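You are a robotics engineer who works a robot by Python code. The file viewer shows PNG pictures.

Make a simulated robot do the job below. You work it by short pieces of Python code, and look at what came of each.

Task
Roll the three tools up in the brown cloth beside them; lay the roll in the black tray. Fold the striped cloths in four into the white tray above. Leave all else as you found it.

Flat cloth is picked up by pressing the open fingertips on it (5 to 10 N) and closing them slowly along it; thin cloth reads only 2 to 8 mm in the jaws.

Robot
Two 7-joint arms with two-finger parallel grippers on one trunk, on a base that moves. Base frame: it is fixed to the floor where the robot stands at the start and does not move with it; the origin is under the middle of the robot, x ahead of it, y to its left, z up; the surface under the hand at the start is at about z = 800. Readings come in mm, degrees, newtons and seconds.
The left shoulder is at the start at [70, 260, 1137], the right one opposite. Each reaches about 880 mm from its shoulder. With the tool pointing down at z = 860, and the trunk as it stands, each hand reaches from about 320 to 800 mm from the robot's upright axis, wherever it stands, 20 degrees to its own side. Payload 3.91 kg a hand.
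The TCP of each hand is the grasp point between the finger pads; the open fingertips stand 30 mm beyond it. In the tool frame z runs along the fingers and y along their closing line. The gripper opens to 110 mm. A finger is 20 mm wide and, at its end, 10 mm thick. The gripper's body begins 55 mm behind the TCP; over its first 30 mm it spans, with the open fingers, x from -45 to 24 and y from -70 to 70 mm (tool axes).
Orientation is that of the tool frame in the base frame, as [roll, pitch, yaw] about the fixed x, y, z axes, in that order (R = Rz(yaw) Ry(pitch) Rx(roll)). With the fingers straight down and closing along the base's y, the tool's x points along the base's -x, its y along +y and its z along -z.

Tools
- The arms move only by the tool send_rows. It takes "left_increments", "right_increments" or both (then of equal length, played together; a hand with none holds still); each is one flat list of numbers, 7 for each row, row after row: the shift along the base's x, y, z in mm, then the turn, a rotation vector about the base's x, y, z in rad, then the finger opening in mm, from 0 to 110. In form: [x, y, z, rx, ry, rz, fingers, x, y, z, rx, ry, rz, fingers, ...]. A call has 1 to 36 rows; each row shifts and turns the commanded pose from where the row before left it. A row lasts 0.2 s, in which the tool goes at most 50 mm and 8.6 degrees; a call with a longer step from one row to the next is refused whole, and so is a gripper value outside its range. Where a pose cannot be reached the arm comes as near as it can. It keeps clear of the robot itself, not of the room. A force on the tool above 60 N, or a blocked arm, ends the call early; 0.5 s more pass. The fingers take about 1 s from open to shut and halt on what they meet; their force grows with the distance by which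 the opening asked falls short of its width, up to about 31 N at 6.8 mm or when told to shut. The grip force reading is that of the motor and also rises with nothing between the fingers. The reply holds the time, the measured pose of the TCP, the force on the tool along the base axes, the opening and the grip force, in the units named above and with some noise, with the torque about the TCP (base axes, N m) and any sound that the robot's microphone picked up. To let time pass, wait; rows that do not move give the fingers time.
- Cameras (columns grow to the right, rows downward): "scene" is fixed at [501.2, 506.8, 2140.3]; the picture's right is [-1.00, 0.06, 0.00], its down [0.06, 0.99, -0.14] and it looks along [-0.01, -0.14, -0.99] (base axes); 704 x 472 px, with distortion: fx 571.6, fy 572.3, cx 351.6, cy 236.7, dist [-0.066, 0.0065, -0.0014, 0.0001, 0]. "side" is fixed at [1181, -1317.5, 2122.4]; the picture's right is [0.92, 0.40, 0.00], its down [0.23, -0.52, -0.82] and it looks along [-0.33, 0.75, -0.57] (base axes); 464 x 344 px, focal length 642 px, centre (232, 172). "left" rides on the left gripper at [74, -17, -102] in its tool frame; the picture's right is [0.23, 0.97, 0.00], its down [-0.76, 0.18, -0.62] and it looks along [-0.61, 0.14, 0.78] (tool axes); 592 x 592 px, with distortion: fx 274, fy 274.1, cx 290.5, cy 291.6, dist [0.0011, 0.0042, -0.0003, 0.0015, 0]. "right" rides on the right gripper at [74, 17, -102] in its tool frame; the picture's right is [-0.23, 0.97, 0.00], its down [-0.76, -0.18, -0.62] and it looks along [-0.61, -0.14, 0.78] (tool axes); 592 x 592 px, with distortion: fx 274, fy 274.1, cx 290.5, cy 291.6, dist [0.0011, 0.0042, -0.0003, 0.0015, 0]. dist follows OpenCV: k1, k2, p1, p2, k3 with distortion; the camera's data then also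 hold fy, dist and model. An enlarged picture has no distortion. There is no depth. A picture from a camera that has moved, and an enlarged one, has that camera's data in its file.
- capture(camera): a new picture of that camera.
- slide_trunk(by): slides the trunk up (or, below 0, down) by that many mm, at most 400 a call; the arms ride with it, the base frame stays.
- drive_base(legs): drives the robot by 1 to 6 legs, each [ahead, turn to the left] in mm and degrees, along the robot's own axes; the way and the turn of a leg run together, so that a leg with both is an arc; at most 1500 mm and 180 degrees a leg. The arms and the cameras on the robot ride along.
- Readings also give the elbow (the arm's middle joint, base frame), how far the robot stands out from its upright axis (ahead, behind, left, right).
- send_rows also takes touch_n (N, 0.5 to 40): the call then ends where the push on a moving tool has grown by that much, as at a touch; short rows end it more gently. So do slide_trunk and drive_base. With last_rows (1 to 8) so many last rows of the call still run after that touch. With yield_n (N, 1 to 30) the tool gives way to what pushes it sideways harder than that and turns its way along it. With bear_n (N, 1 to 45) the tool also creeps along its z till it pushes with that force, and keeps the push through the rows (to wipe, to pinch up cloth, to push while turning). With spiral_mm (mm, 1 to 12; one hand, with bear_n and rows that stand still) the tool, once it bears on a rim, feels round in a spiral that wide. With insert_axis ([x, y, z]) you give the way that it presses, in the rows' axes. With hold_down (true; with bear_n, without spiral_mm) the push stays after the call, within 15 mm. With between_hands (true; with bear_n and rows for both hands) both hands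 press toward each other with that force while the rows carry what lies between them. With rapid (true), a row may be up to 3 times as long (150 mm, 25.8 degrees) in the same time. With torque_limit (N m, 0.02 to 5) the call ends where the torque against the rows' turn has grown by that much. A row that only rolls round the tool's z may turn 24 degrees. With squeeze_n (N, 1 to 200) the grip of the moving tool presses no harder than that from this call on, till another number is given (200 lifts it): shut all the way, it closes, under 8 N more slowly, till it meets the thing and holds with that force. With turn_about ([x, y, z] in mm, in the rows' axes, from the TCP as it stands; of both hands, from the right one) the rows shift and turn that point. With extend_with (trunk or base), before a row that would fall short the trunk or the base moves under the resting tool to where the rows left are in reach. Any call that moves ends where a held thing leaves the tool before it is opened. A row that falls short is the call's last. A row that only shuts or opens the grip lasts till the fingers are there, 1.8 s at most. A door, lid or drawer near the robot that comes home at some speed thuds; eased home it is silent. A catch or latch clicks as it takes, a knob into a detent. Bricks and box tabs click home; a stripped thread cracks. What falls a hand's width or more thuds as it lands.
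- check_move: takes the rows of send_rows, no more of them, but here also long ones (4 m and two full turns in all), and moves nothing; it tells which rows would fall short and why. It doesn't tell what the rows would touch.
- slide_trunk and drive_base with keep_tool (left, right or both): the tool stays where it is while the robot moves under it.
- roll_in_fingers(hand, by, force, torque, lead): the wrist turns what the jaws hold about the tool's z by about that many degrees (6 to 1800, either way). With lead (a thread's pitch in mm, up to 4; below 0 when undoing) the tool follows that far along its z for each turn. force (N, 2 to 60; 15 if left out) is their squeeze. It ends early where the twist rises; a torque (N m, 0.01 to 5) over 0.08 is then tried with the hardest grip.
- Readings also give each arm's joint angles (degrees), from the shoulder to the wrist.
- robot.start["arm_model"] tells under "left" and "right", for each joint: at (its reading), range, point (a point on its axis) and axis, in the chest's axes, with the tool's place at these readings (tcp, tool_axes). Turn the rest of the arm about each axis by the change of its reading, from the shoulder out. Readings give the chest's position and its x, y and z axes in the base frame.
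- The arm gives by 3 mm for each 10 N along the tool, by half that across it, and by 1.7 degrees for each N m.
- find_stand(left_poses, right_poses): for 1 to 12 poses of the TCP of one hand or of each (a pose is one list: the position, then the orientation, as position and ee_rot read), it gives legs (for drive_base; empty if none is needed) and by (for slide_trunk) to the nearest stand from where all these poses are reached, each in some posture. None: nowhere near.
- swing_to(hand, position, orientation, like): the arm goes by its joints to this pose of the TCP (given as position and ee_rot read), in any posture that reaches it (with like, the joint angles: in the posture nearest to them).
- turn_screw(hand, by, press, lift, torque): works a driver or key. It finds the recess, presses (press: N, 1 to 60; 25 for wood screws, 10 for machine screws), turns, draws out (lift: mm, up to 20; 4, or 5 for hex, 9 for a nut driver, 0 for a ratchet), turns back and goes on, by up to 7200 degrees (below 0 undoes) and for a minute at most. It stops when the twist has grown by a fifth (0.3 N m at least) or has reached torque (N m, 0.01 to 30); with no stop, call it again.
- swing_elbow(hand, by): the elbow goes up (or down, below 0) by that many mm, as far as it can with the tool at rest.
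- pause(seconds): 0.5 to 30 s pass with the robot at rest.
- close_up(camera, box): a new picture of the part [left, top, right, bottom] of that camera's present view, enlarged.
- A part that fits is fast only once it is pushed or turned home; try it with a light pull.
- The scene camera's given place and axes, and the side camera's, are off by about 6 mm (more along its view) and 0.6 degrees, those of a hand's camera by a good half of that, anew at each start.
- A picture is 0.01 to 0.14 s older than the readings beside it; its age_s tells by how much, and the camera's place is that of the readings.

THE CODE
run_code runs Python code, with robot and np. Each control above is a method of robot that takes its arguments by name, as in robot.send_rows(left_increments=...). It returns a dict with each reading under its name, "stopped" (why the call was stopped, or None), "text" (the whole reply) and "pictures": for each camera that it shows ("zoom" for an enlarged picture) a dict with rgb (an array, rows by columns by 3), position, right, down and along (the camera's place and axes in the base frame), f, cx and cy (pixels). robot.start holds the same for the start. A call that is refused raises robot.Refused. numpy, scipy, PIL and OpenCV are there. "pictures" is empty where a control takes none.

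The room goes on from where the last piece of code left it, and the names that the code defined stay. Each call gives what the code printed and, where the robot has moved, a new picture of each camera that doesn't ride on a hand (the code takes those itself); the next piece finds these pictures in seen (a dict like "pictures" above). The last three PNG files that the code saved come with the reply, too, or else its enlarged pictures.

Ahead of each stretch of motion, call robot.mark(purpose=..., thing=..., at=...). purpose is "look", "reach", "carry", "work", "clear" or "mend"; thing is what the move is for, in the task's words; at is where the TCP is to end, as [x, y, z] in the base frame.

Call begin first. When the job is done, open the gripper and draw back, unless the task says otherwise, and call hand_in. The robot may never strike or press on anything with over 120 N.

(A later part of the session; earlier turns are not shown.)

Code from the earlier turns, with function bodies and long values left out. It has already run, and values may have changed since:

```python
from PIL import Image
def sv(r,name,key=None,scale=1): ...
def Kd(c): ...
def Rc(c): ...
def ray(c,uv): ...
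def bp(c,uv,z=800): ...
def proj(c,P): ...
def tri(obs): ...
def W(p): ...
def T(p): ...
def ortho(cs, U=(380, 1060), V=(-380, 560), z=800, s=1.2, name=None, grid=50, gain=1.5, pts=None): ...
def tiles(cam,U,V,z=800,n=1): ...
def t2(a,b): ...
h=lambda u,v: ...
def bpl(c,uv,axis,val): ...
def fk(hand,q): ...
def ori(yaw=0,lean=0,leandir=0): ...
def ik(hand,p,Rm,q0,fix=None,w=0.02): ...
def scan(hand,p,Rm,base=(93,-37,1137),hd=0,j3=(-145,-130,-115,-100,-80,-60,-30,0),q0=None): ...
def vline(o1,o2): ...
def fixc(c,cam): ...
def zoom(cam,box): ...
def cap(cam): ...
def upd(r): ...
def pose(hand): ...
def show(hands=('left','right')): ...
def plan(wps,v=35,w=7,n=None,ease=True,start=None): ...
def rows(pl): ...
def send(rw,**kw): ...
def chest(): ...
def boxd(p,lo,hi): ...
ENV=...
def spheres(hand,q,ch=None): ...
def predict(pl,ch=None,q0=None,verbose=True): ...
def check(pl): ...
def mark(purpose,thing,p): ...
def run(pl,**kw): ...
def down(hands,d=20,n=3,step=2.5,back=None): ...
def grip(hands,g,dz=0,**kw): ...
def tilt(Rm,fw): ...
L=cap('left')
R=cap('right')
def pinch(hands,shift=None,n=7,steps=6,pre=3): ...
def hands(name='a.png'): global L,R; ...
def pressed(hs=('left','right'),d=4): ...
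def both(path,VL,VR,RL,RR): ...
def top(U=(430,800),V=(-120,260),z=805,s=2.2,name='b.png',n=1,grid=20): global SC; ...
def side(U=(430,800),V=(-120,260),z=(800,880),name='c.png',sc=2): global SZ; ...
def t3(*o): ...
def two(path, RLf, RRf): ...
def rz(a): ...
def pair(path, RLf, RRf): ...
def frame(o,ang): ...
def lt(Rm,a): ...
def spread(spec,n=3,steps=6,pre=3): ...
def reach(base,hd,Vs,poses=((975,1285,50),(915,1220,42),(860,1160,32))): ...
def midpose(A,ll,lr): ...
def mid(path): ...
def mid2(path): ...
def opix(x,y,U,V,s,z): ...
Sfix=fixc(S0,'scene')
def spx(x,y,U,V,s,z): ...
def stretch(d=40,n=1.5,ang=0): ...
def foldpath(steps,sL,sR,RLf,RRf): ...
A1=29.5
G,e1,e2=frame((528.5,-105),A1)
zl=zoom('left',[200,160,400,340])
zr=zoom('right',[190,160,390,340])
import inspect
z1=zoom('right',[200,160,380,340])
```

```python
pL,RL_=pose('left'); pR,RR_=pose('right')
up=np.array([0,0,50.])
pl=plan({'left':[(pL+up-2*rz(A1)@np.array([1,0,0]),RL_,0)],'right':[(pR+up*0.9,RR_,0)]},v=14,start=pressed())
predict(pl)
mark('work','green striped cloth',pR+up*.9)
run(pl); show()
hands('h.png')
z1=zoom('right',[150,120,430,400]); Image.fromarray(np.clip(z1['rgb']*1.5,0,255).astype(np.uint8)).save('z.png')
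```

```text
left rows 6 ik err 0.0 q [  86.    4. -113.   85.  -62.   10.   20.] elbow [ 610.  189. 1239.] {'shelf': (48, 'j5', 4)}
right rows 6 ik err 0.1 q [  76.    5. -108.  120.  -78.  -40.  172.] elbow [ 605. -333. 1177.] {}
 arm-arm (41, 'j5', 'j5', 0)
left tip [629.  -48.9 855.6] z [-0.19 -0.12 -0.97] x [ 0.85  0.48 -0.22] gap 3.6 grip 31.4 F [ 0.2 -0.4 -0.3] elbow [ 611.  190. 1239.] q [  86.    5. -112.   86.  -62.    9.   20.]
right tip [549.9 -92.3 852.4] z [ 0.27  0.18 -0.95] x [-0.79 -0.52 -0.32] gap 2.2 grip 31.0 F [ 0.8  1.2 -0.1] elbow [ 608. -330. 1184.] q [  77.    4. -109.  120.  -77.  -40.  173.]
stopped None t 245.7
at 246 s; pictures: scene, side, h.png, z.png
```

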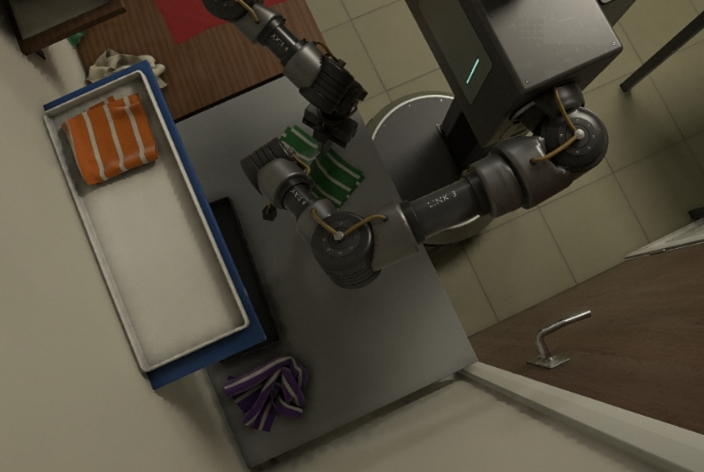

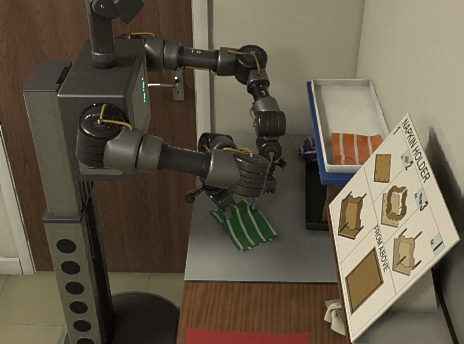

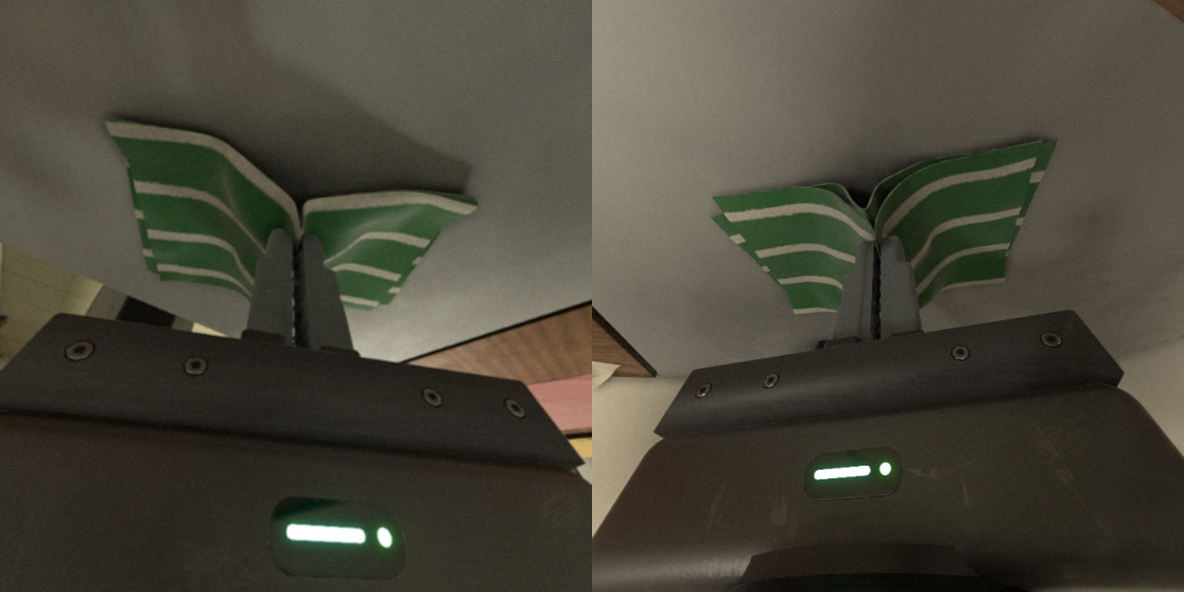

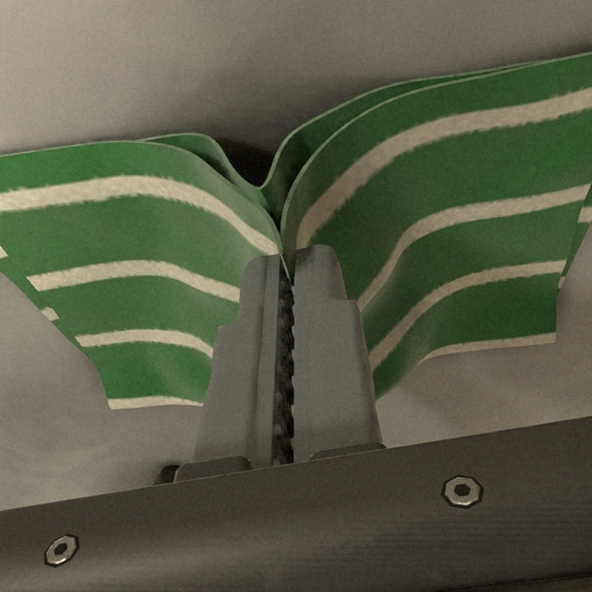

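```python
def gds(p): 
    o=G(0,0,0); return np.round([(p-o)@rz(A1)[:,0],(p-o)@rz(A1)[:,1],p[2]-800],1)
for z in (815,820,825,830,835,840):
    print(z,gds(bp(z1,(262,187),z)))
for nm,uv in dict(bl=(205,135),br=(330,112),).items():
    print(nm,gds(bp(z1,uv,803)))
for nm,uv in dict(lt=(714,197),lb=(712,216),r=(1057,140),r2=(1040,140)).items():
    print(nm,gds(bp(R,(uv[0]-592,uv[1]),802)))
print(gds(pose('right')[0]),gds(pose('left')[0]))
```

```text
815 [127.4 177.7  15. ]
820 [123.3 176.8  20. ]
825 [119.2 175.9  25. ]
830 [115.1 175.   30. ]
835 [111. 174.  35.]
840 [106.8 173.1  40. ]
bl [121.2 160.1   3. ]
br [107.5 194.5   3. ]
lt [144.6  84.2   2. ]
lb [161.   78.9   2. ]
r [ 72.2 279.6   2. ]
r2 [ 74.  269.6   2. ]
[24.9  0.5 52.4] [115.1  -0.7  55.6]
at 246 s; pictures: none, as the robot has not moved
```

```python
for z in (815,820,825,830,835,840):
    print(z,gds(T(bp(z1,(262,187),z))))
for nm,uv in dict(bl=(205,135),br=(330,112),).items():
    print(nm,gds(T(bp(z1,uv,803))))
for nm,uv in dict(lt=(714,197),lb=(712,216),r=(1057,140),r2=(1040,140)).items():
    print(nm,gds(T(bp(R,(uv[0]-592,uv[1]),802))))
for nm,uv in dict(a=(107,121),b=(477,203)).items():
    print(nm,gds(T(bp(L,uv,803))))
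print(gds(T(R['position'])))
```

```text
815 [25.8 -7.3 15. ]
820 [21.6 -6.6 20. ]
825 [17.4 -6.  25. ]
830 [13.3 -5.3 30. ]
835 [ 9.1 -4.6 35. ]
840 [ 5. -4. 40.]
bl [ 13.5 -21.4   3. ]
br [13.5 15.7  3. ]
lt [   7.3 -100.5    2. ]
lb [  20.6 -111.5    2. ]
r [ 11.9 107.8   2. ]
r2 [ 9.9 97.9  2. ]
a [134.2 110.8   3. ]
b [ 139.6 -119.1    3. ]
[-89.1  11.2 153.1]
at 246 s; pictures: none, as the robot has not moved
```

```python
pR,RR_=pose('right')
a=G(26,2,50); b=G(28,3,26)
print(gds(a),gds(b))
a=G(0,0,0)+rz(A1)@np.array([25,-1.5,50]); b=G(0,0,0)+rz(A1)@np.array([27,-3,25])
pl=plan({'right':[(a,RR_,26),(b,RR_,26)]},n=5)
P,Rs,Gp=pl['right']; 
# open first while starting down
rw=rows(pl)['right_increments']; rw[:,6]=26
rw=np.vstack([[0,0,0,0,0,0,26],rw])
predict(pl)
mark('mend','green striped cloth',b)
send({'right_increments':rw}); show()
R=cap('right')
z1=zoom('right',[150,120,430,400]); Image.fromarray(np.clip(z1['rgb']*1.5,0,255).astype(np.uint8)).save('z.png')
```

```text
[26. -2. 50.] [28. -3. 26.]
right rows 5 ik err 0.1 q [  72.    6. -108.  116.  -75.  -43.  165.] elbow [ 598. -345. 1153.] {}
left tip [629.1 -48.8 855.3] z [-0.19 -0.12 -0.98] x [ 0.85  0.48 -0.22] gap 3.6 grip 30.5 F [ 0.1 -0.2 -0.2] elbow [ 611.  190. 1238.] q [  86.    5. -112.   86.  -62.    9.   20.]
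right tip [553.4 -94.5 824.7] z [ 0.27  0.17 -0.95] x [-0.79 -0.52 -0.32] gap 26.4 grip 0.1 F [ 0.7  1.2 -0.1] elbow [ 605. -334. 1175.] q [  76.    5. -114.  117.  -69.  -42.  167.]
stopped None t 247.9
at 248 s; pictures: scene, side, z.png
```

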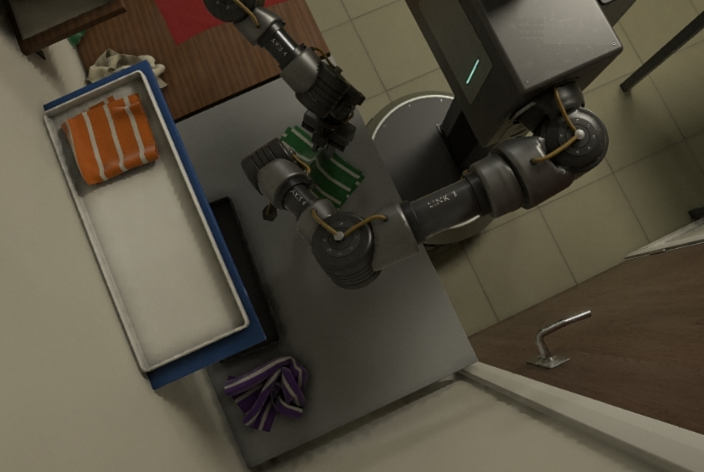

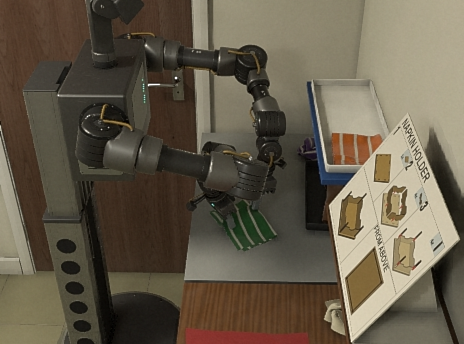

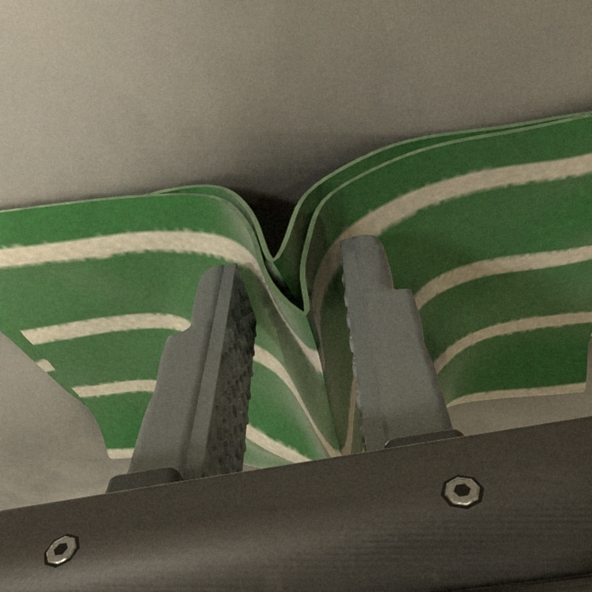

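```python
for z in (830,835,840,845): print(z,gds(T(bp(z1,(275,260),z))),gds(T(bp(z1,(303,313),z+10))))
send({'right_increments':[[0,0,-1.5,0,0,0,18],[0,0,-1.5,0,0,0,9],[0,0,0,0,0,0,0],[0,0,0,0,0,0,0]]},squeeze_n=200); show()
z1=zoom('right',[150,120,430,400]); Image.fromarray(np.clip(z1['rgb']*1.5,0,255).astype(np.uint8)).save('z.png')
```

```text
830 [13.9 -6.6 30. ] [22.8 -1.9 40. ]
835 [ 8.6 -5.8 35. ] [16.3 -1.4 45. ]
840 [ 3.3 -5.1 40. ] [ 9.9 -0.8 50. ]
845 [-2.  -4.3 45. ] [ 3.4 -0.2 55. ]
left tip [629.1 -48.8 855.2] z [-0.19 -0.12 -0.98] x [ 0.85  0.48 -0.22] gap 3.6 grip 30.9 F [ 0.5 -0.2 -0.3] elbow [ 611.  190. 1238.] q [  86.    5. -112.   86.  -62.    9.   20.]
right tip [553.9 -94.3 821.8] z [ 0.27  0.18 -0.95] x [-0.79 -0.52 -0.32] gap 4.2 grip 21.6 F [0.5 0.9 0.2] elbow [ 605. -335. 1173.] q [  76.    5. -114.  116.  -69.  -42.  166.]
stopped None t 249.0
at 249 s; pictures: scene, side, z.png
```

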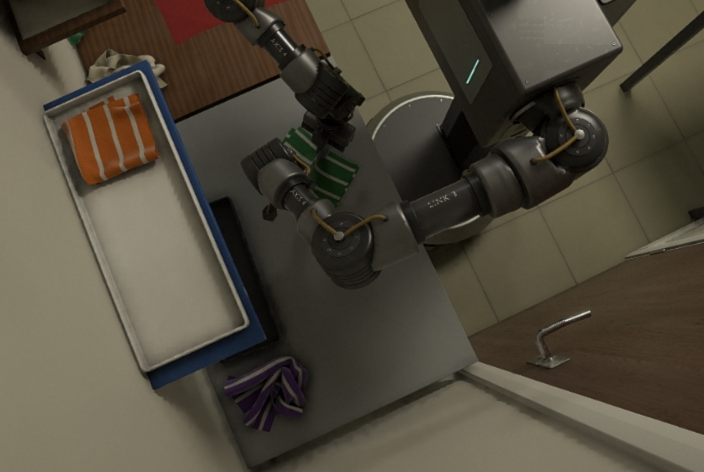

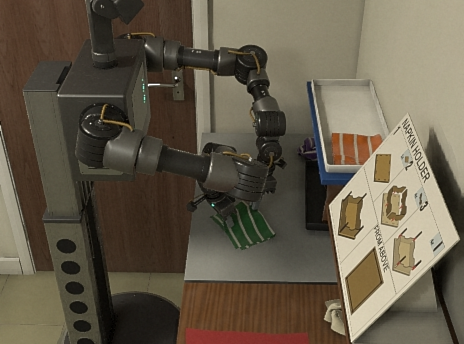

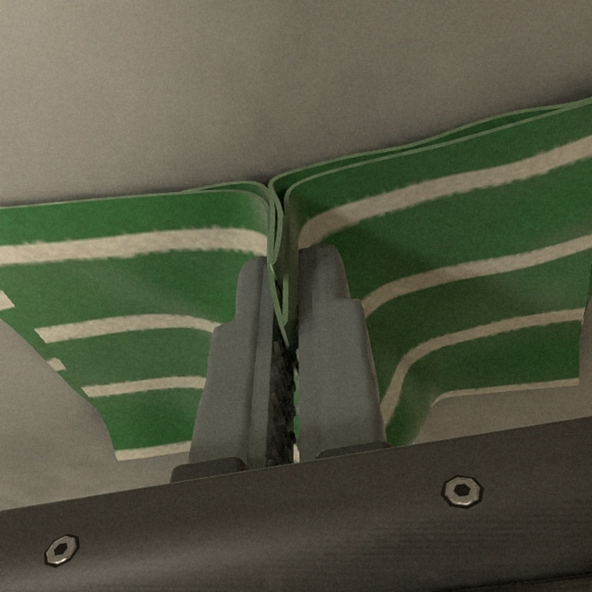

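```python
def offs(w,hd,offl):
    w[hd]=[(np.array(p,float)+np.array(o,float),Rm,g) for (p,Rm,g),o in zip(w[hd],offl)]; return w
Vs=-20
w1=mid([(596,-70,850,88,36,11,20,0,0),(610,-68,900,85,52,10,21,4,0),(635,-62,965,84,73,12,19,12,0),(675,-50,1025,84,90,14,17,24,0)])
offs(w1,'left',[(0,0,26),(0,0,19),(0,0,18),(0,0,18)])
w2=mid2([(700,-35,1130,84,14,17,34,34,0),(730,Vs,1235,84,14,17,42,40,0),(785,Vs,1262,84,14,17,42,38,0)])
offs(w2,'left',[(0,0,18)]*3)
wa={hd:w1[hd]+w2[hd] for hd in w1}
pl=plan(wa,v=35); q=predict(pl)
print([j['range'] for j in robot.start['arm_model']['right']['joints']] if 'joints' in robot.start['arm_model']['right'] else robot.start['arm_model']['right'].keys())
print(check(pl))
```

```text
left rows 19 ik err 0.0 q [121.  25. -90. 105. -74.  -8.  77.] elbow [ 536.  318. 1463.] {'shelf': (49, 'j5', 1)}
right rows 19 ik err 0.0 q [121.  11. -93.  95. -70.  -5.  82.] elbow [ 565. -377. 1471.] {}
 arm-arm (45, 'body', 'body', 5)
dict_keys(['at', 'range', 'point', 'axis', 'slides', 'tcp', 'tool_axes'])
every row is in reach
None
at 249 s; pictures: scene, side
```

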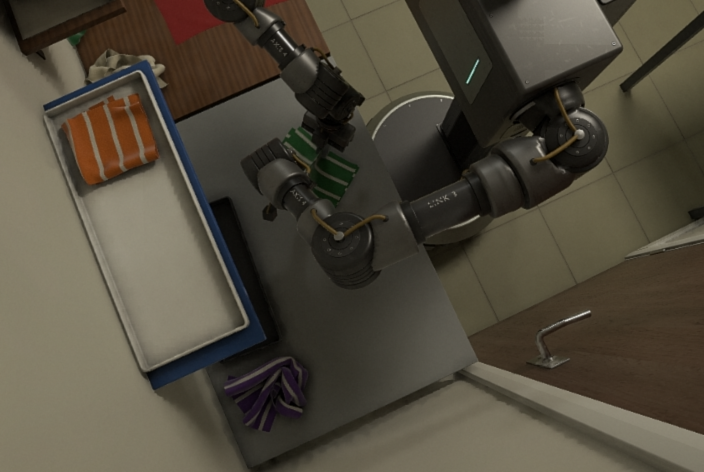

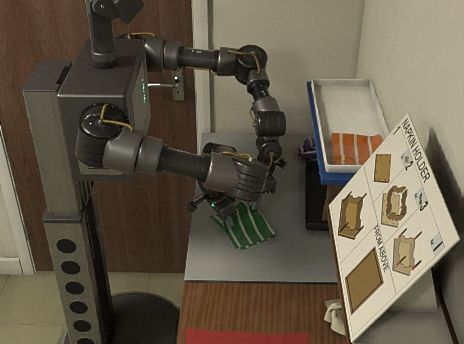

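```python
w2=mid2([(700,-35,1130,84,14,17,34,34,0),(735,Vs,1245,84,14,17,42,40,0)])
offs(w2,'left',[(0,0,18)]*2)
wa={hd:w1[hd]+w2[hd] for hd in w1}
pl=plan(wa,v=32); q=predict(pl)
mark('carry','green striped cloth',(735,Vs,1245))
run(pl); show()
hands('h.png')
side((560,1000),(-200,150),1200,'s.png')
```

```text
left rows 18 ik err 0.0 q [122.  26. -89. 118. -77.  -9.  89.] elbow [ 530.  326. 1467.] {'shelf': (49, 'j5', 1)}
right rows 18 ik err 0.0 q [122.  12. -92. 109. -73. -11.  95.] elbow [ 561. -382. 1476.] {}
 arm-arm (45, 'body', 'body', 5)
left tip [ 734.4   22.6 1262.7] z [ 0.65 -0.25 -0.72] x [ 0.17  0.97 -0.18] gap 3.6 grip 31.1 F [ 0.  -0.4 -0.1] elbow [ 516.  328. 1486.] q [127.  26. -95. 118. -71.  -8.  89.]
right tip [ 734.6  -61.7 1245.1] z [ 0.61  0.29 -0.73] x [ 0.19 -0.96 -0.22] gap 4.0 grip 20.8 F [ 1.3  2.1 -0.4] elbow [ 555. -381. 1485.] q [124.  12. -94. 109. -70.  -9.  95.]
stopped None t 253.3
Traceback (most recent call last):
  File "code103", line 8, in <module>
    side((560,1000),(-200,150),1200,'s.png')
    ~~~~^^^^^^^^^^^^^^^^^^^^^^^^^^^^^^^^^^^^
  File "code33", line 16, in side
    q=proj(D0,[W([u,v,zz]) for u in U for v in V for zz in z]); SZ=zoom('side',[max(0,q[:,0].min()),max(0,q[:,1].min()),min(464,q[:,0].max()),min(344,q[:,1].max())])
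                                                           ^
TypeError: 'int' object is not iterable
at 254 s; pictures: scene, side, h.png
```

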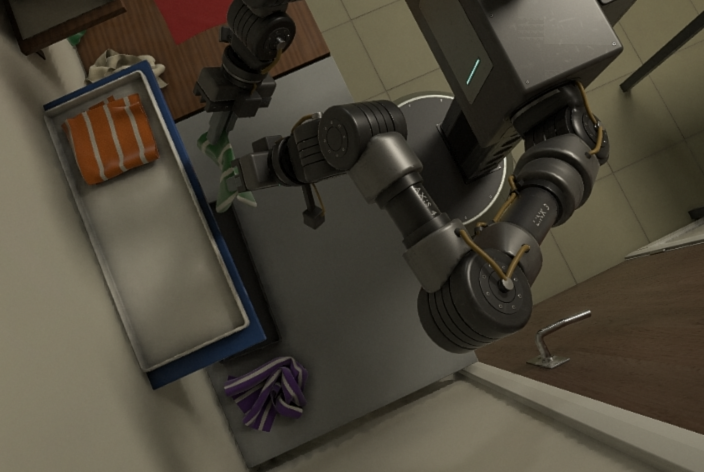

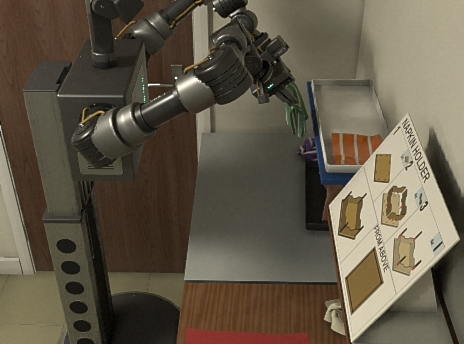

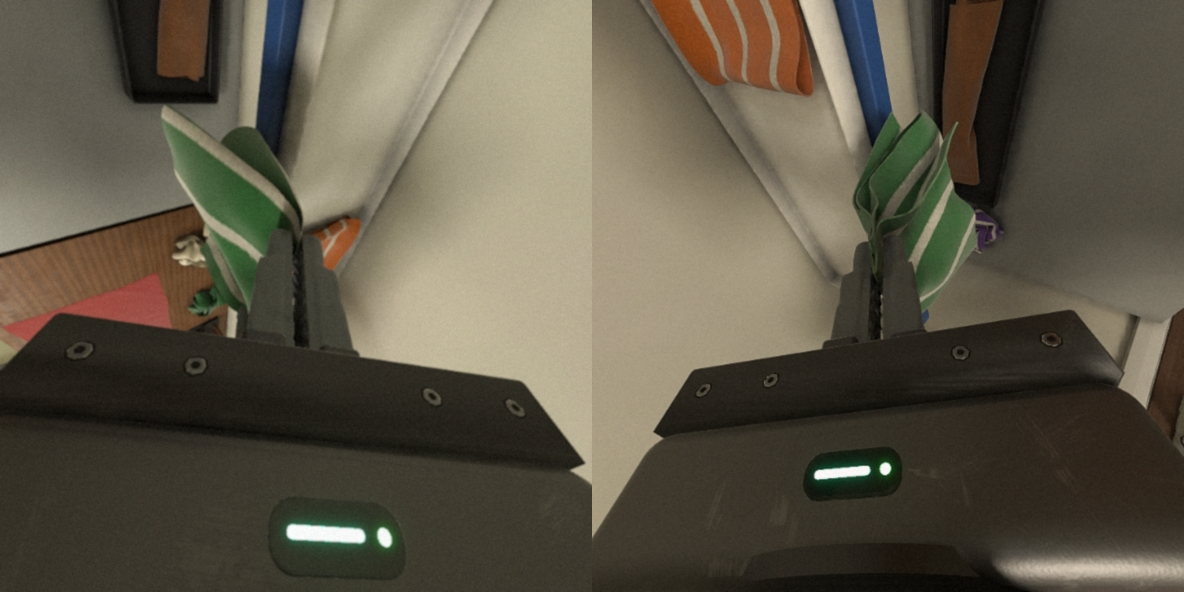

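```python
side((640,900),(-130,90),(1100,1300),'s.png')
z1=zoom('right',[200,80,420,300]); z2=zoom('left',[130,80,370,320])
Image.fromarray(np.clip(np.hstack([z2['rgb'],z1['rgb']])*1.3,0,255).astype(np.uint8)).save('z.png')
print(z1['rgb'].shape)
top((640,1010),(-280,130),1170,2.2,'b.png')
```

```text
(592, 592, 3)
at 254 s; pictures: s.png, z.png, b.png
```

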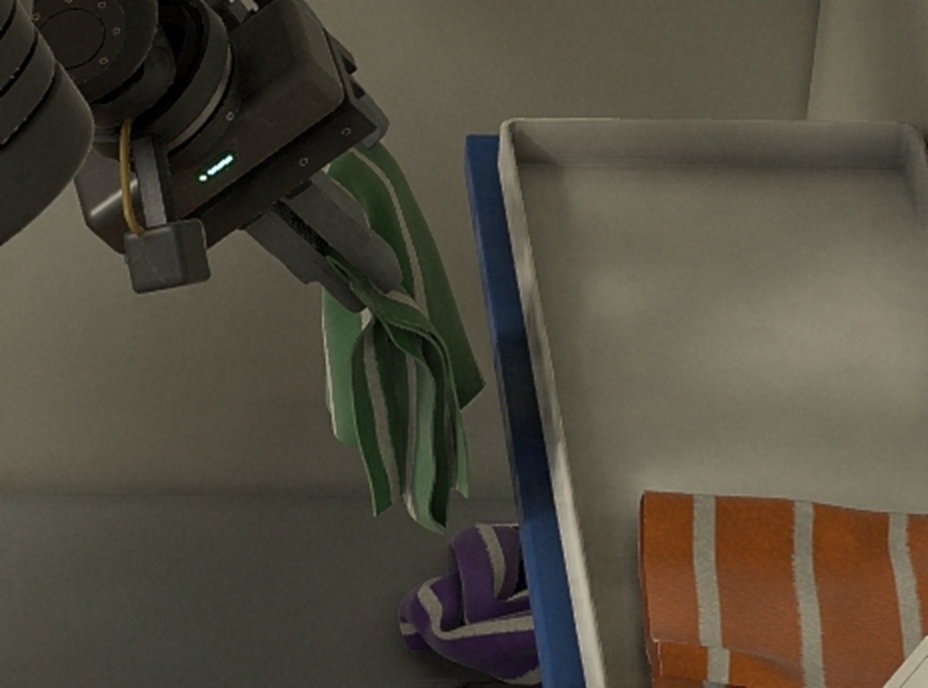

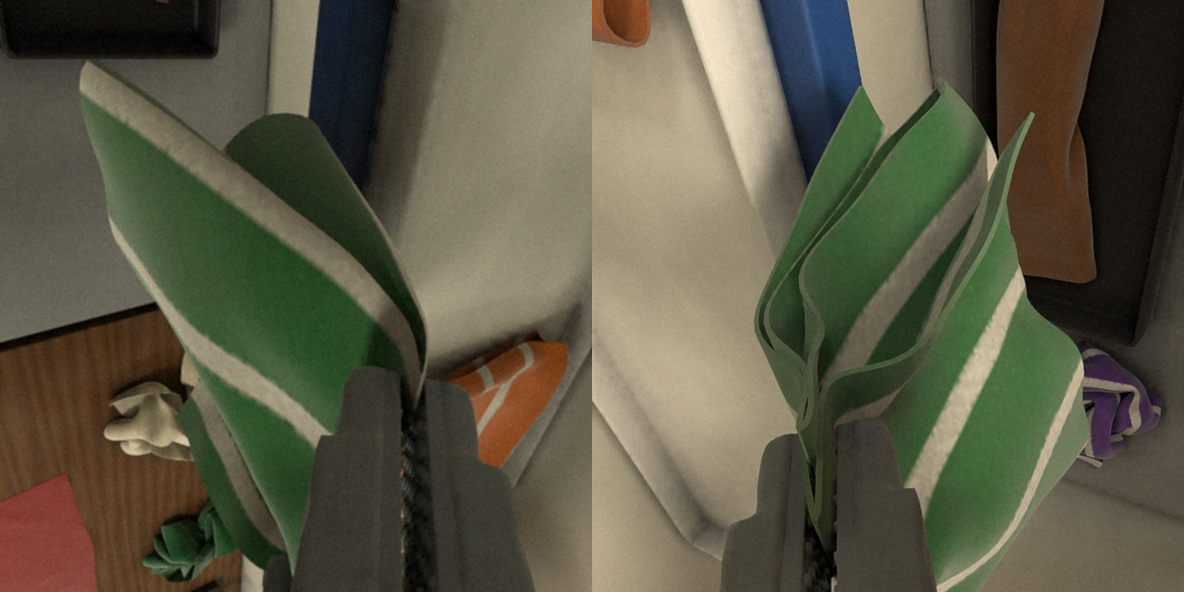

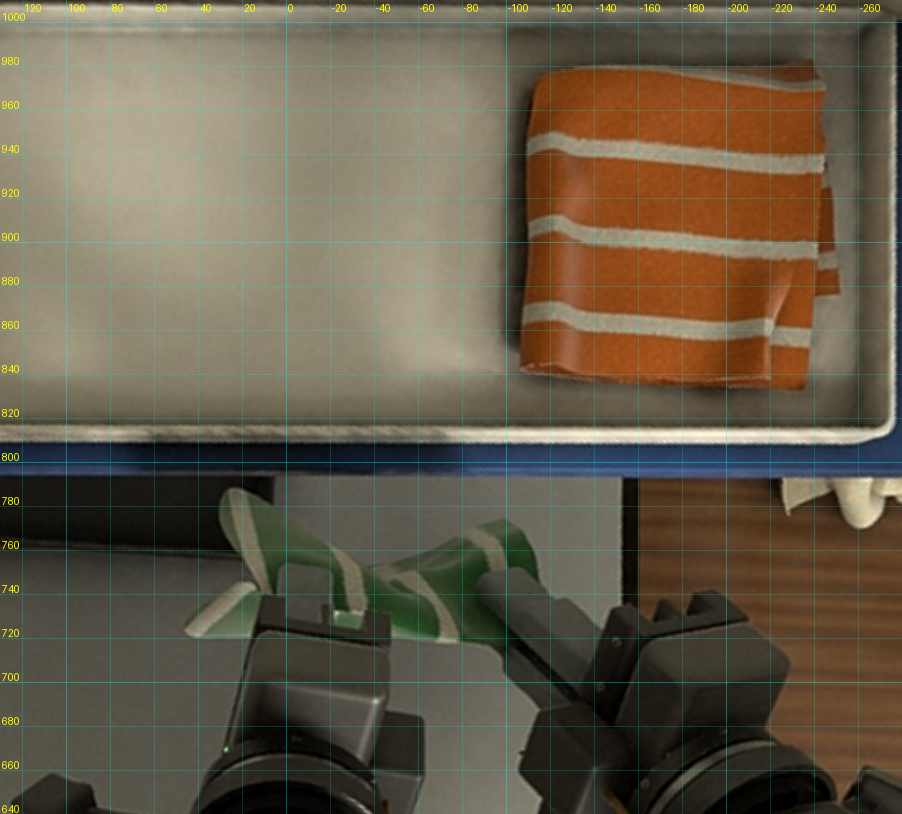

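```python
w3=mid2([(790,Vs,1258,85,14,17,42,39,0),(865,Vs,1226,85,14,16,40,35,0),(920,Vs,1194,85,14,16,38,32,0),(946,Vs,1176,85,14,16,37,31,0)])
offs(w3,'left',[(0,0,18),(5,0,16),(10,0,11),(12,0,8)])
pl=plan(w3,v=22); q=predict(pl); check(pl)
mark('carry','green striped cloth',(946,Vs,1176))
run(pl); show()
hands('h.png')
side((780,1000),(-130,90),(1150,1260),'s.png')
top((760,1010),(-280,130),1165,2.2,'b.png')
```

```text
left rows 13 ik err 0.0 q [ 110.   10. -107.   58.  -53.    6.   49.] elbow [ 590.  227. 1399.] {'wfront': (42, 'body', 12), 'wallB': (40, 'body', 13), 'shelf': (52, 'body', 13)}
right rows 13 ik err 0.0 q [ 110.   -5. -111.   41.  -56.   17.   53.] elbow [ 595. -269. 1394.] {'wfront': (39, 'body', 12), 'wallB': (40, 'body', 13), 'shelf': (53, 'body', 13)}
 arm-arm (43, 'body', 'body', 7)
every row is in reach
left tip [ 957.8   22.5 1184.1] z [ 0.59 -0.24 -0.77] x [ 0.15  0.97 -0.19] gap 3.6 grip 30.9 F [-0.3  0.   0.2] elbow [ 590.  228. 1398.] q [ 110.   10. -106.   58.  -54.    5.   48.]
right tip [ 945.4  -62.1 1176.1] z [ 0.5   0.28 -0.82] x [ 0.15 -0.96 -0.24] gap 4.2 grip 21.1 F [0.7 1.9 0.5] elbow [ 596. -273. 1391.] q [ 109.   -5. -109.   41.  -57.   15.   51.]
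stopped None t 256.9
at 257 s; pictures: scene, side, h.png, s.png, b.png
```

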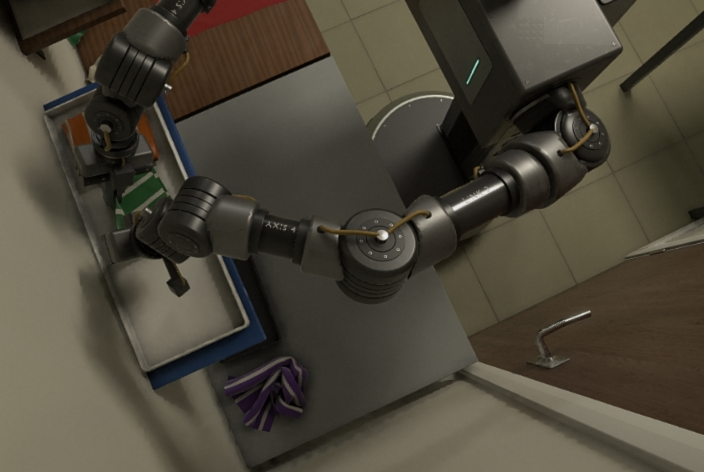

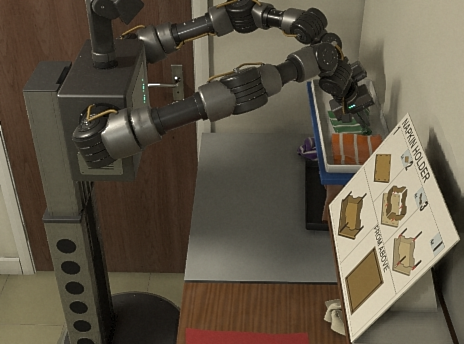

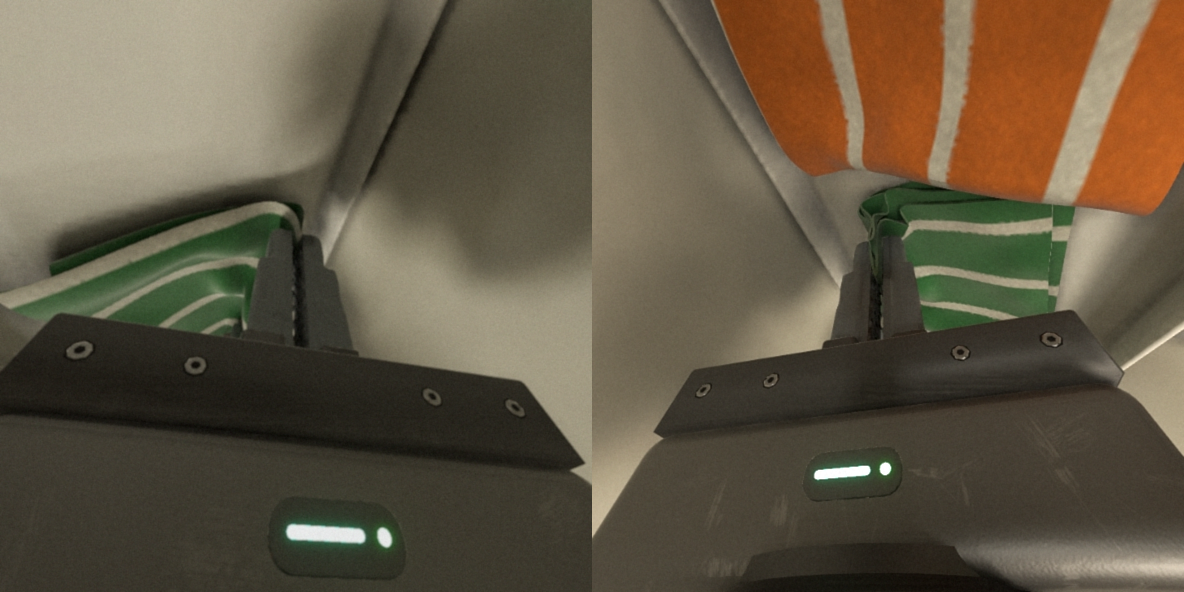

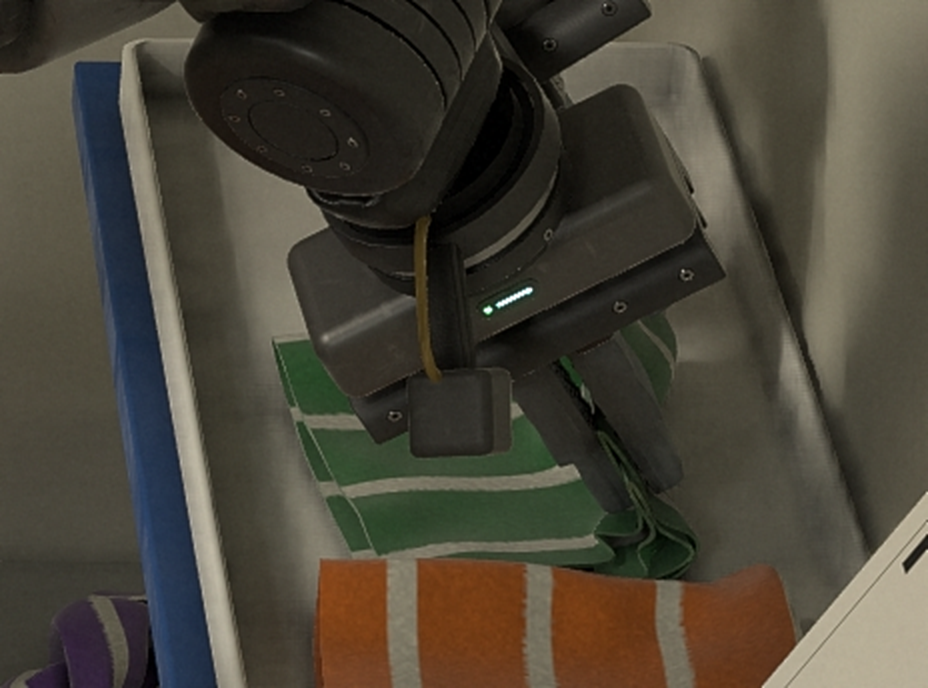

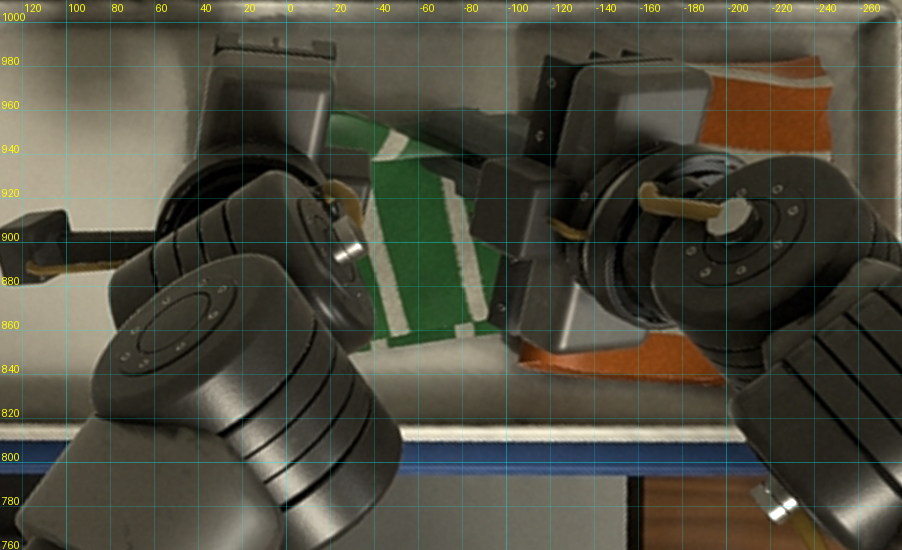

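```python
def mid3(path):
    o={'left':[],'right':[]}
    for ul,zl,al,ur,zr,ar,g in path:
        a_,b_=midpose(90,14,16)
        o['left'].append(((ul,Vs+43,zl),tilt(a_,al),g)); o['right'].append(((ur,Vs-43,zr),tilt(b_,ar),g))
    return o
pl=plan(mid3([(959,1174,37,947,1174,31,0)]),n=2); predict(pl)
mark('carry','green striped cloth',(953,Vs,1174))
run(pl)
mark('clear','green striped cloth',(930,Vs,1245))
grip(('left','right'),16)
pl=plan(mid3([(968,1178,41,962,1178,37,16),(974,1190,44,974,1188,43,16),(966,1213,46,970,1210,46,16),(925,1245,46,925,1245,46,16),(860,1270,46,860,1270,46,16)]),v=14); predict(pl); check(pl)
run(pl); show()
hands('h.png')
side((780,1000),(-130,90),(1150,1260),'s.png')
top((760,1010),(-280,130),1165,2.2,'b.png')
```

```text
left rows 2 ik err 0.0 q [ 109.   11. -107.   58.  -53.    5.   48.] elbow [ 592.  229. 1392.] {'shelf': (42, 'body', 2), 'wfront': (38, 'body', 2), 'wallB': (39, 'body', 2)}
right rows 2 ik err 0.0 q [ 109.   -5. -109.   39.  -57.   16.   51.] elbow [ 596. -268. 1389.] {'wallB': (39, 'body', 2), 'wfront': (39, 'body', 2), 'shelf': (51, 'body', 2)}
 arm-arm (43, 'body', 'body', 0)
left rows 15 ik err 0.0 q [ 121.   22. -100.   92.  -61.   -9.   66.] elbow [ 546.  302. 1457.] {'shelf': (39, 'body', 2), 'wfront': (40, 'body', 1), 'wallB': (37, 'body', 1)}
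right rows 15 ik err 0.0 q [ 121.    9. -100.   84.  -61.   -9.   72.] elbow [ 569. -362. 1465.] {'wallB': (34, 'body', 2), 'shelf': (44, 'body', 2), 'wfront': (41, 'body', 1)}
 arm-arm (44, 'body', 'body', 0)
every row is in reach
left tip [ 860.6   23.1 1270.6] z [ 0.7  -0.24 -0.67] x [ 0.17  0.97 -0.17] gap 15.6 grip 0.2 F [-0.3 -0.3  0. ] elbow [ 545.  301. 1460.] q [ 121.   22. -101.   92.  -60.   -9.   66.]
right tip [ 859.3  -63.8 1270.1] z [ 0.69  0.28 -0.67] x [ 0.2  -0.96 -0.19] gap 16.2 grip 0.1 F [ 1.8  2.  -0.2] elbow [ 568. -364. 1468.] q [ 121.    9. -101.   84.  -60.   -9.   72.]
stopped None t 261.9
at 262 s; pictures: scene, side, h.png, s.png, b.png
```

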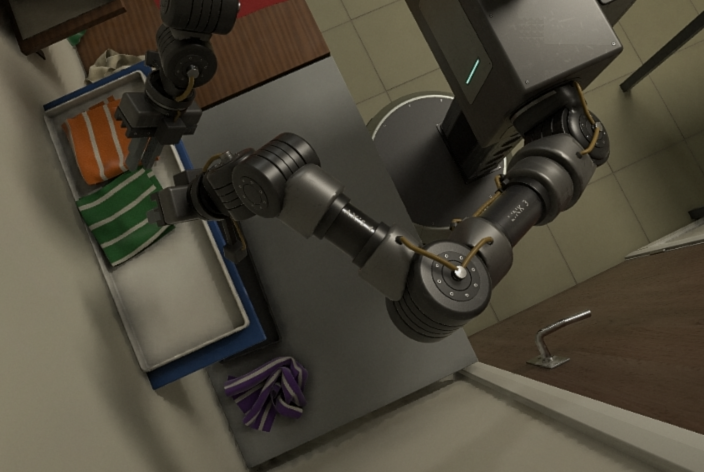

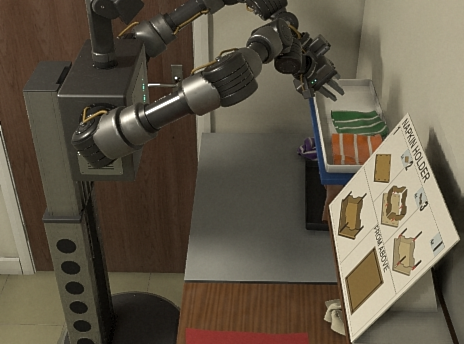

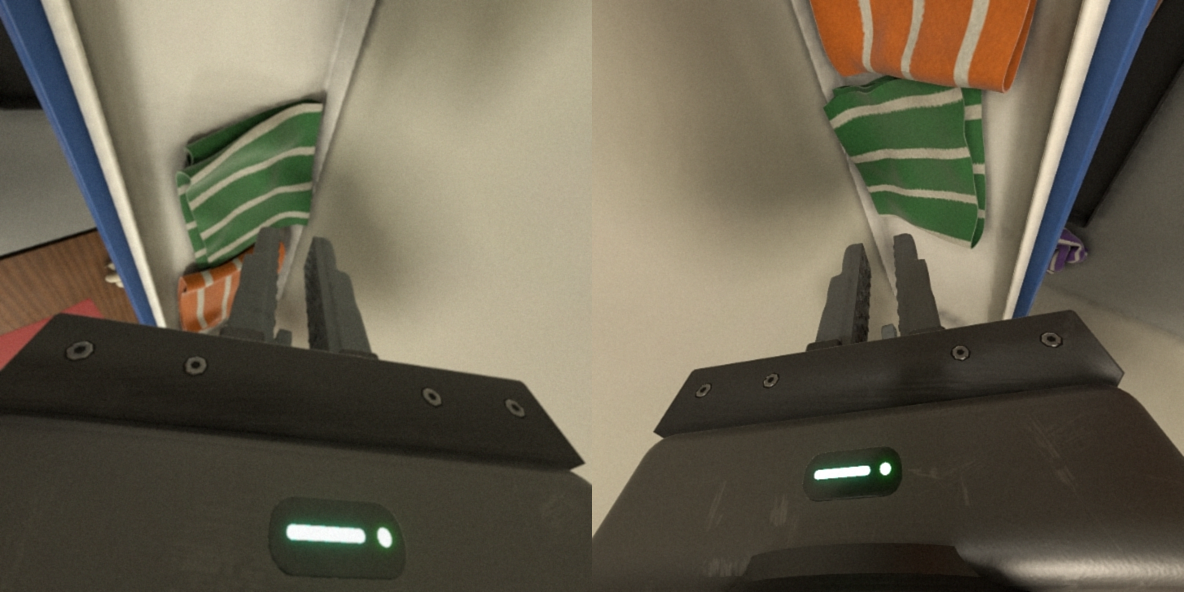

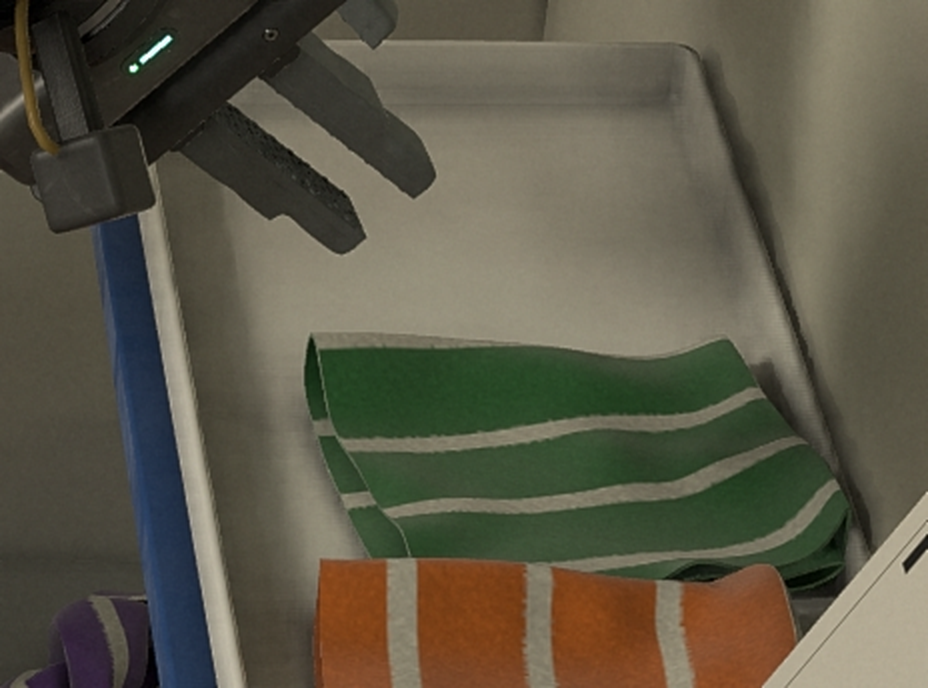

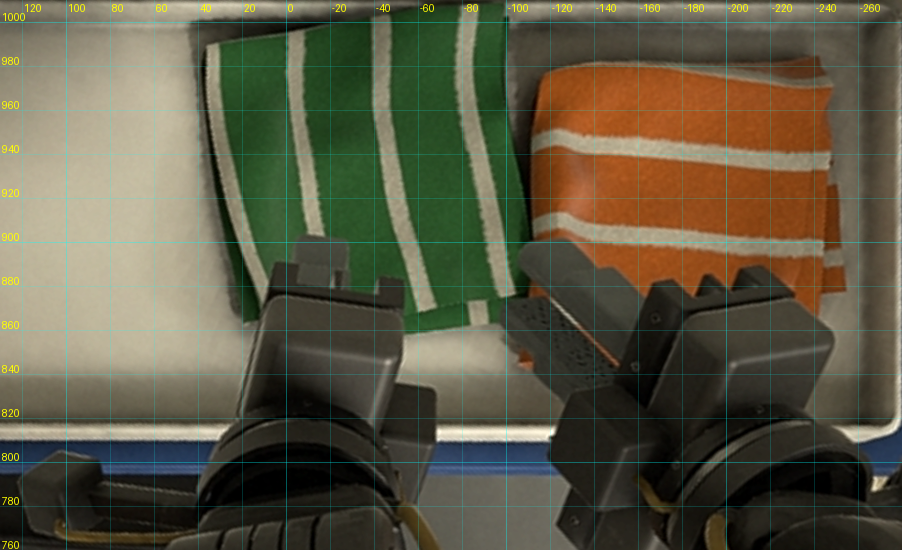

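```python
zr=zoom('right',[200,30,420,250]); zl=zoom('left',[150,80,350,280])
Image.fromarray(np.clip(np.hstack([zl['rgb'],zr['rgb']])*1.2,0,255).astype(np.uint8)).save('z.png')
side((880,1010),(-150,20),(1155,1200),'s.png')
q=proj(Sfix,[W([u,v,1170]) for u in (900,1020) for v in (-130,50)]); print(q)
zs=zoom('scene',[q[:,0].min(),q[:,1].min(),q[:,0].max(),q[:,1].max()]); Image.fromarray(np.clip(zs['rgb']*1.5,0,255).astype(np.uint8)).save('c.png'); print(zs['rgb'].shape,SZ['rgb'].shape)
```

```text
[[124.09679299 159.72123114]
 [161.77455486 251.82570973]
 [ 62.20555754 187.84061604]
 [ 98.25876929 280.79875103]]
(474, 704, 3) (344, 464, 3)
at 262 s; pictures: z.png, s.png, c.png
```

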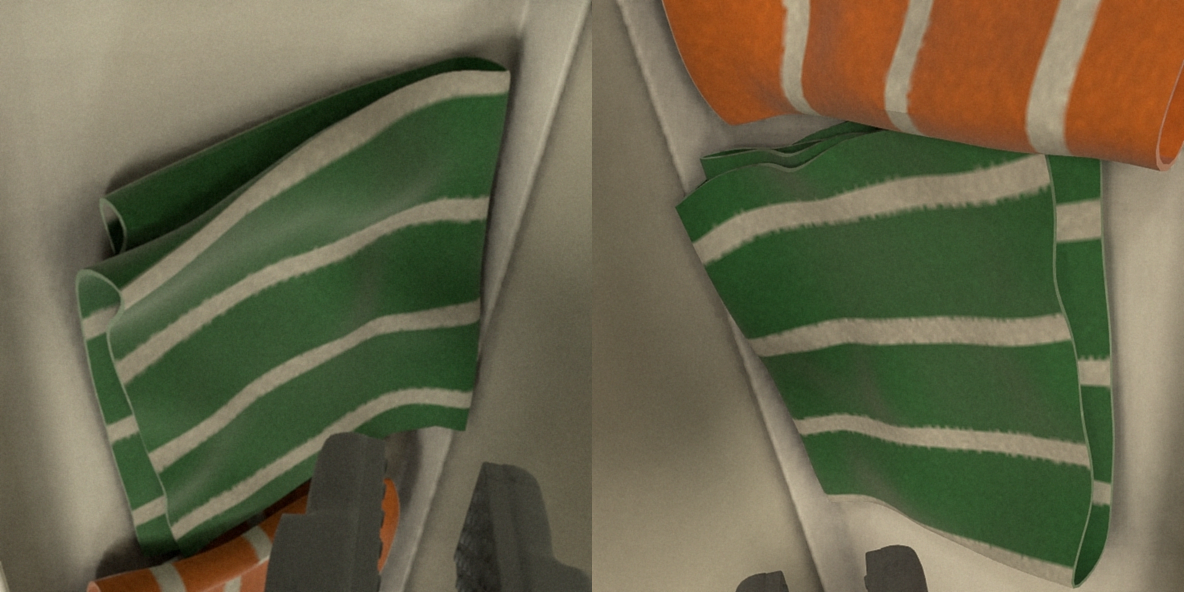

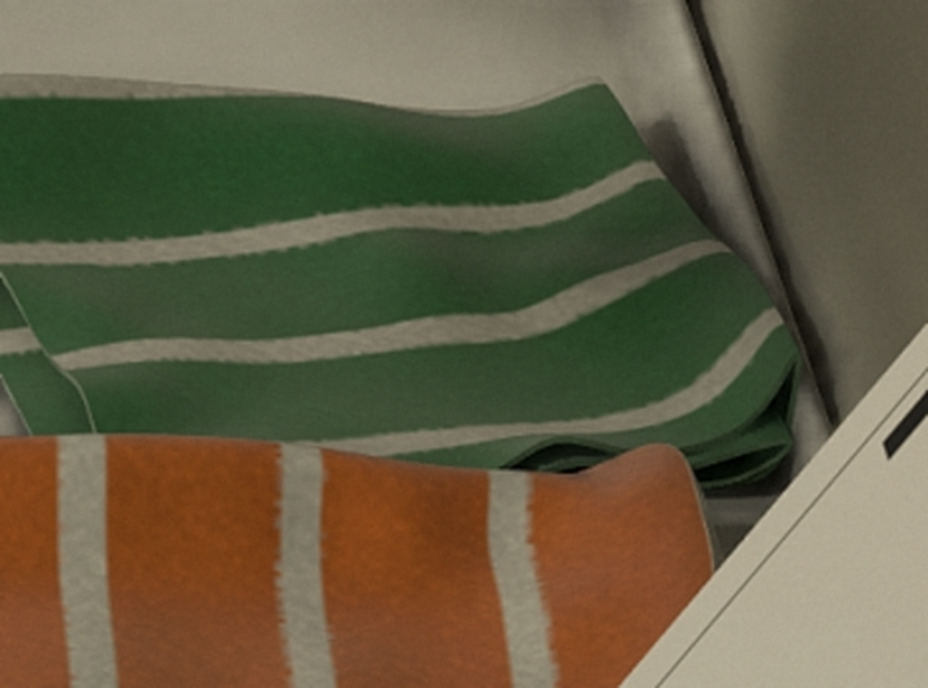

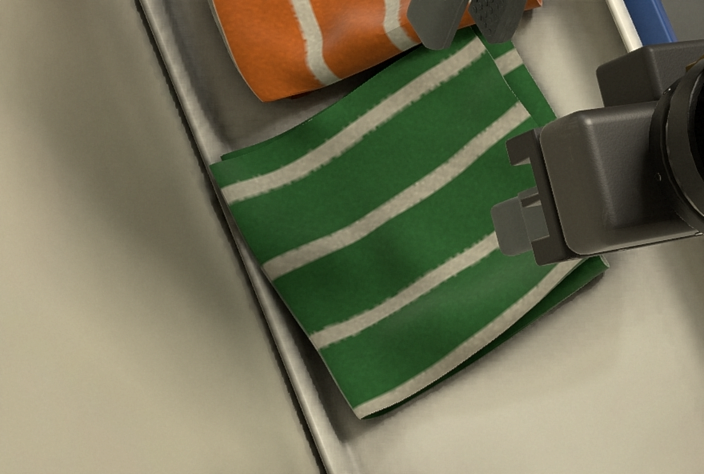

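```python
print('far right top',t3((zl,(467,430)),(zr,(677-592,208)),(zs,(210,165))))
print('far left',t3((zl,(510,72)),(zr,(828-592,494)),(zs,(360,418))))
print('near left top',t3((zl,(88,270)),(zr,(1075-592,586))))
print('near left bot',t3((zl,(103,200)),(zs,(606,266))))
print('near right top',t3((zr,(1047-592,156)),(zs,(474,28))))
print('far right lower',t3((zr,(701-592,160)),(zs,(221,157))))
print('orange near left',t3((zr,(1165-592,168)),(zl,(93,584))))
```

```text
far right top (array([1000. ,  -84.9, 1186.6]), array([3.6, 2.8, 5.4]))
far left (array([ 987.3,   40.8, 1168.5]), array([3.5, 0.5, 3.8]))
near left top (array([ 852.3,   18. , 1178.6]), array([4.2, 4.2]))
near left bot (array([ 867.7,   15. , 1148.3]), array([1.3, 1.3]))
near right top (array([ 871.8, -102.5, 1177.3]), array([1.4, 1.4]))
far right lower (array([ 996. ,  -93.7, 1175.6]), array([3.1, 3.1]))
orange near left (array([ 846.2,  -98.3, 1168.5]), array([2.2, 2.2]))
at 262 s; pictures: none, as the robot has not moved
```

```python
top((760,1010),(240,480),803,3.6,'b.png',n=2)
side((780,1000),(270,460),(800,860),'s.png')
print(chest()[0]); print(ENV)
```

```text
[ 167.0837755   -77.55373599 1277.6       ]
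{'shelf': ((796, -297, 1135), (1010, 259, 1156)), 'wallL': ((-900, 537, 0), (1100, 900, 2500)), 'frame': ((395, 514, 0), (470, 900, 2500)), 'handle': ((215, 462, 1005), (360, 540, 1045)), 'wallB': ((1004, -2000, 0), (1500, 900, 2500)), 'wfront': ((807, -270, 1156), (815, 229, 1182)), 'wright': ((807, -270, 1156), (1004, -264, 1182)), 'wleft': ((807, 222, 1156), (1004, 229, 1182))}
at 262 s; pictures: b.png, s.png
```

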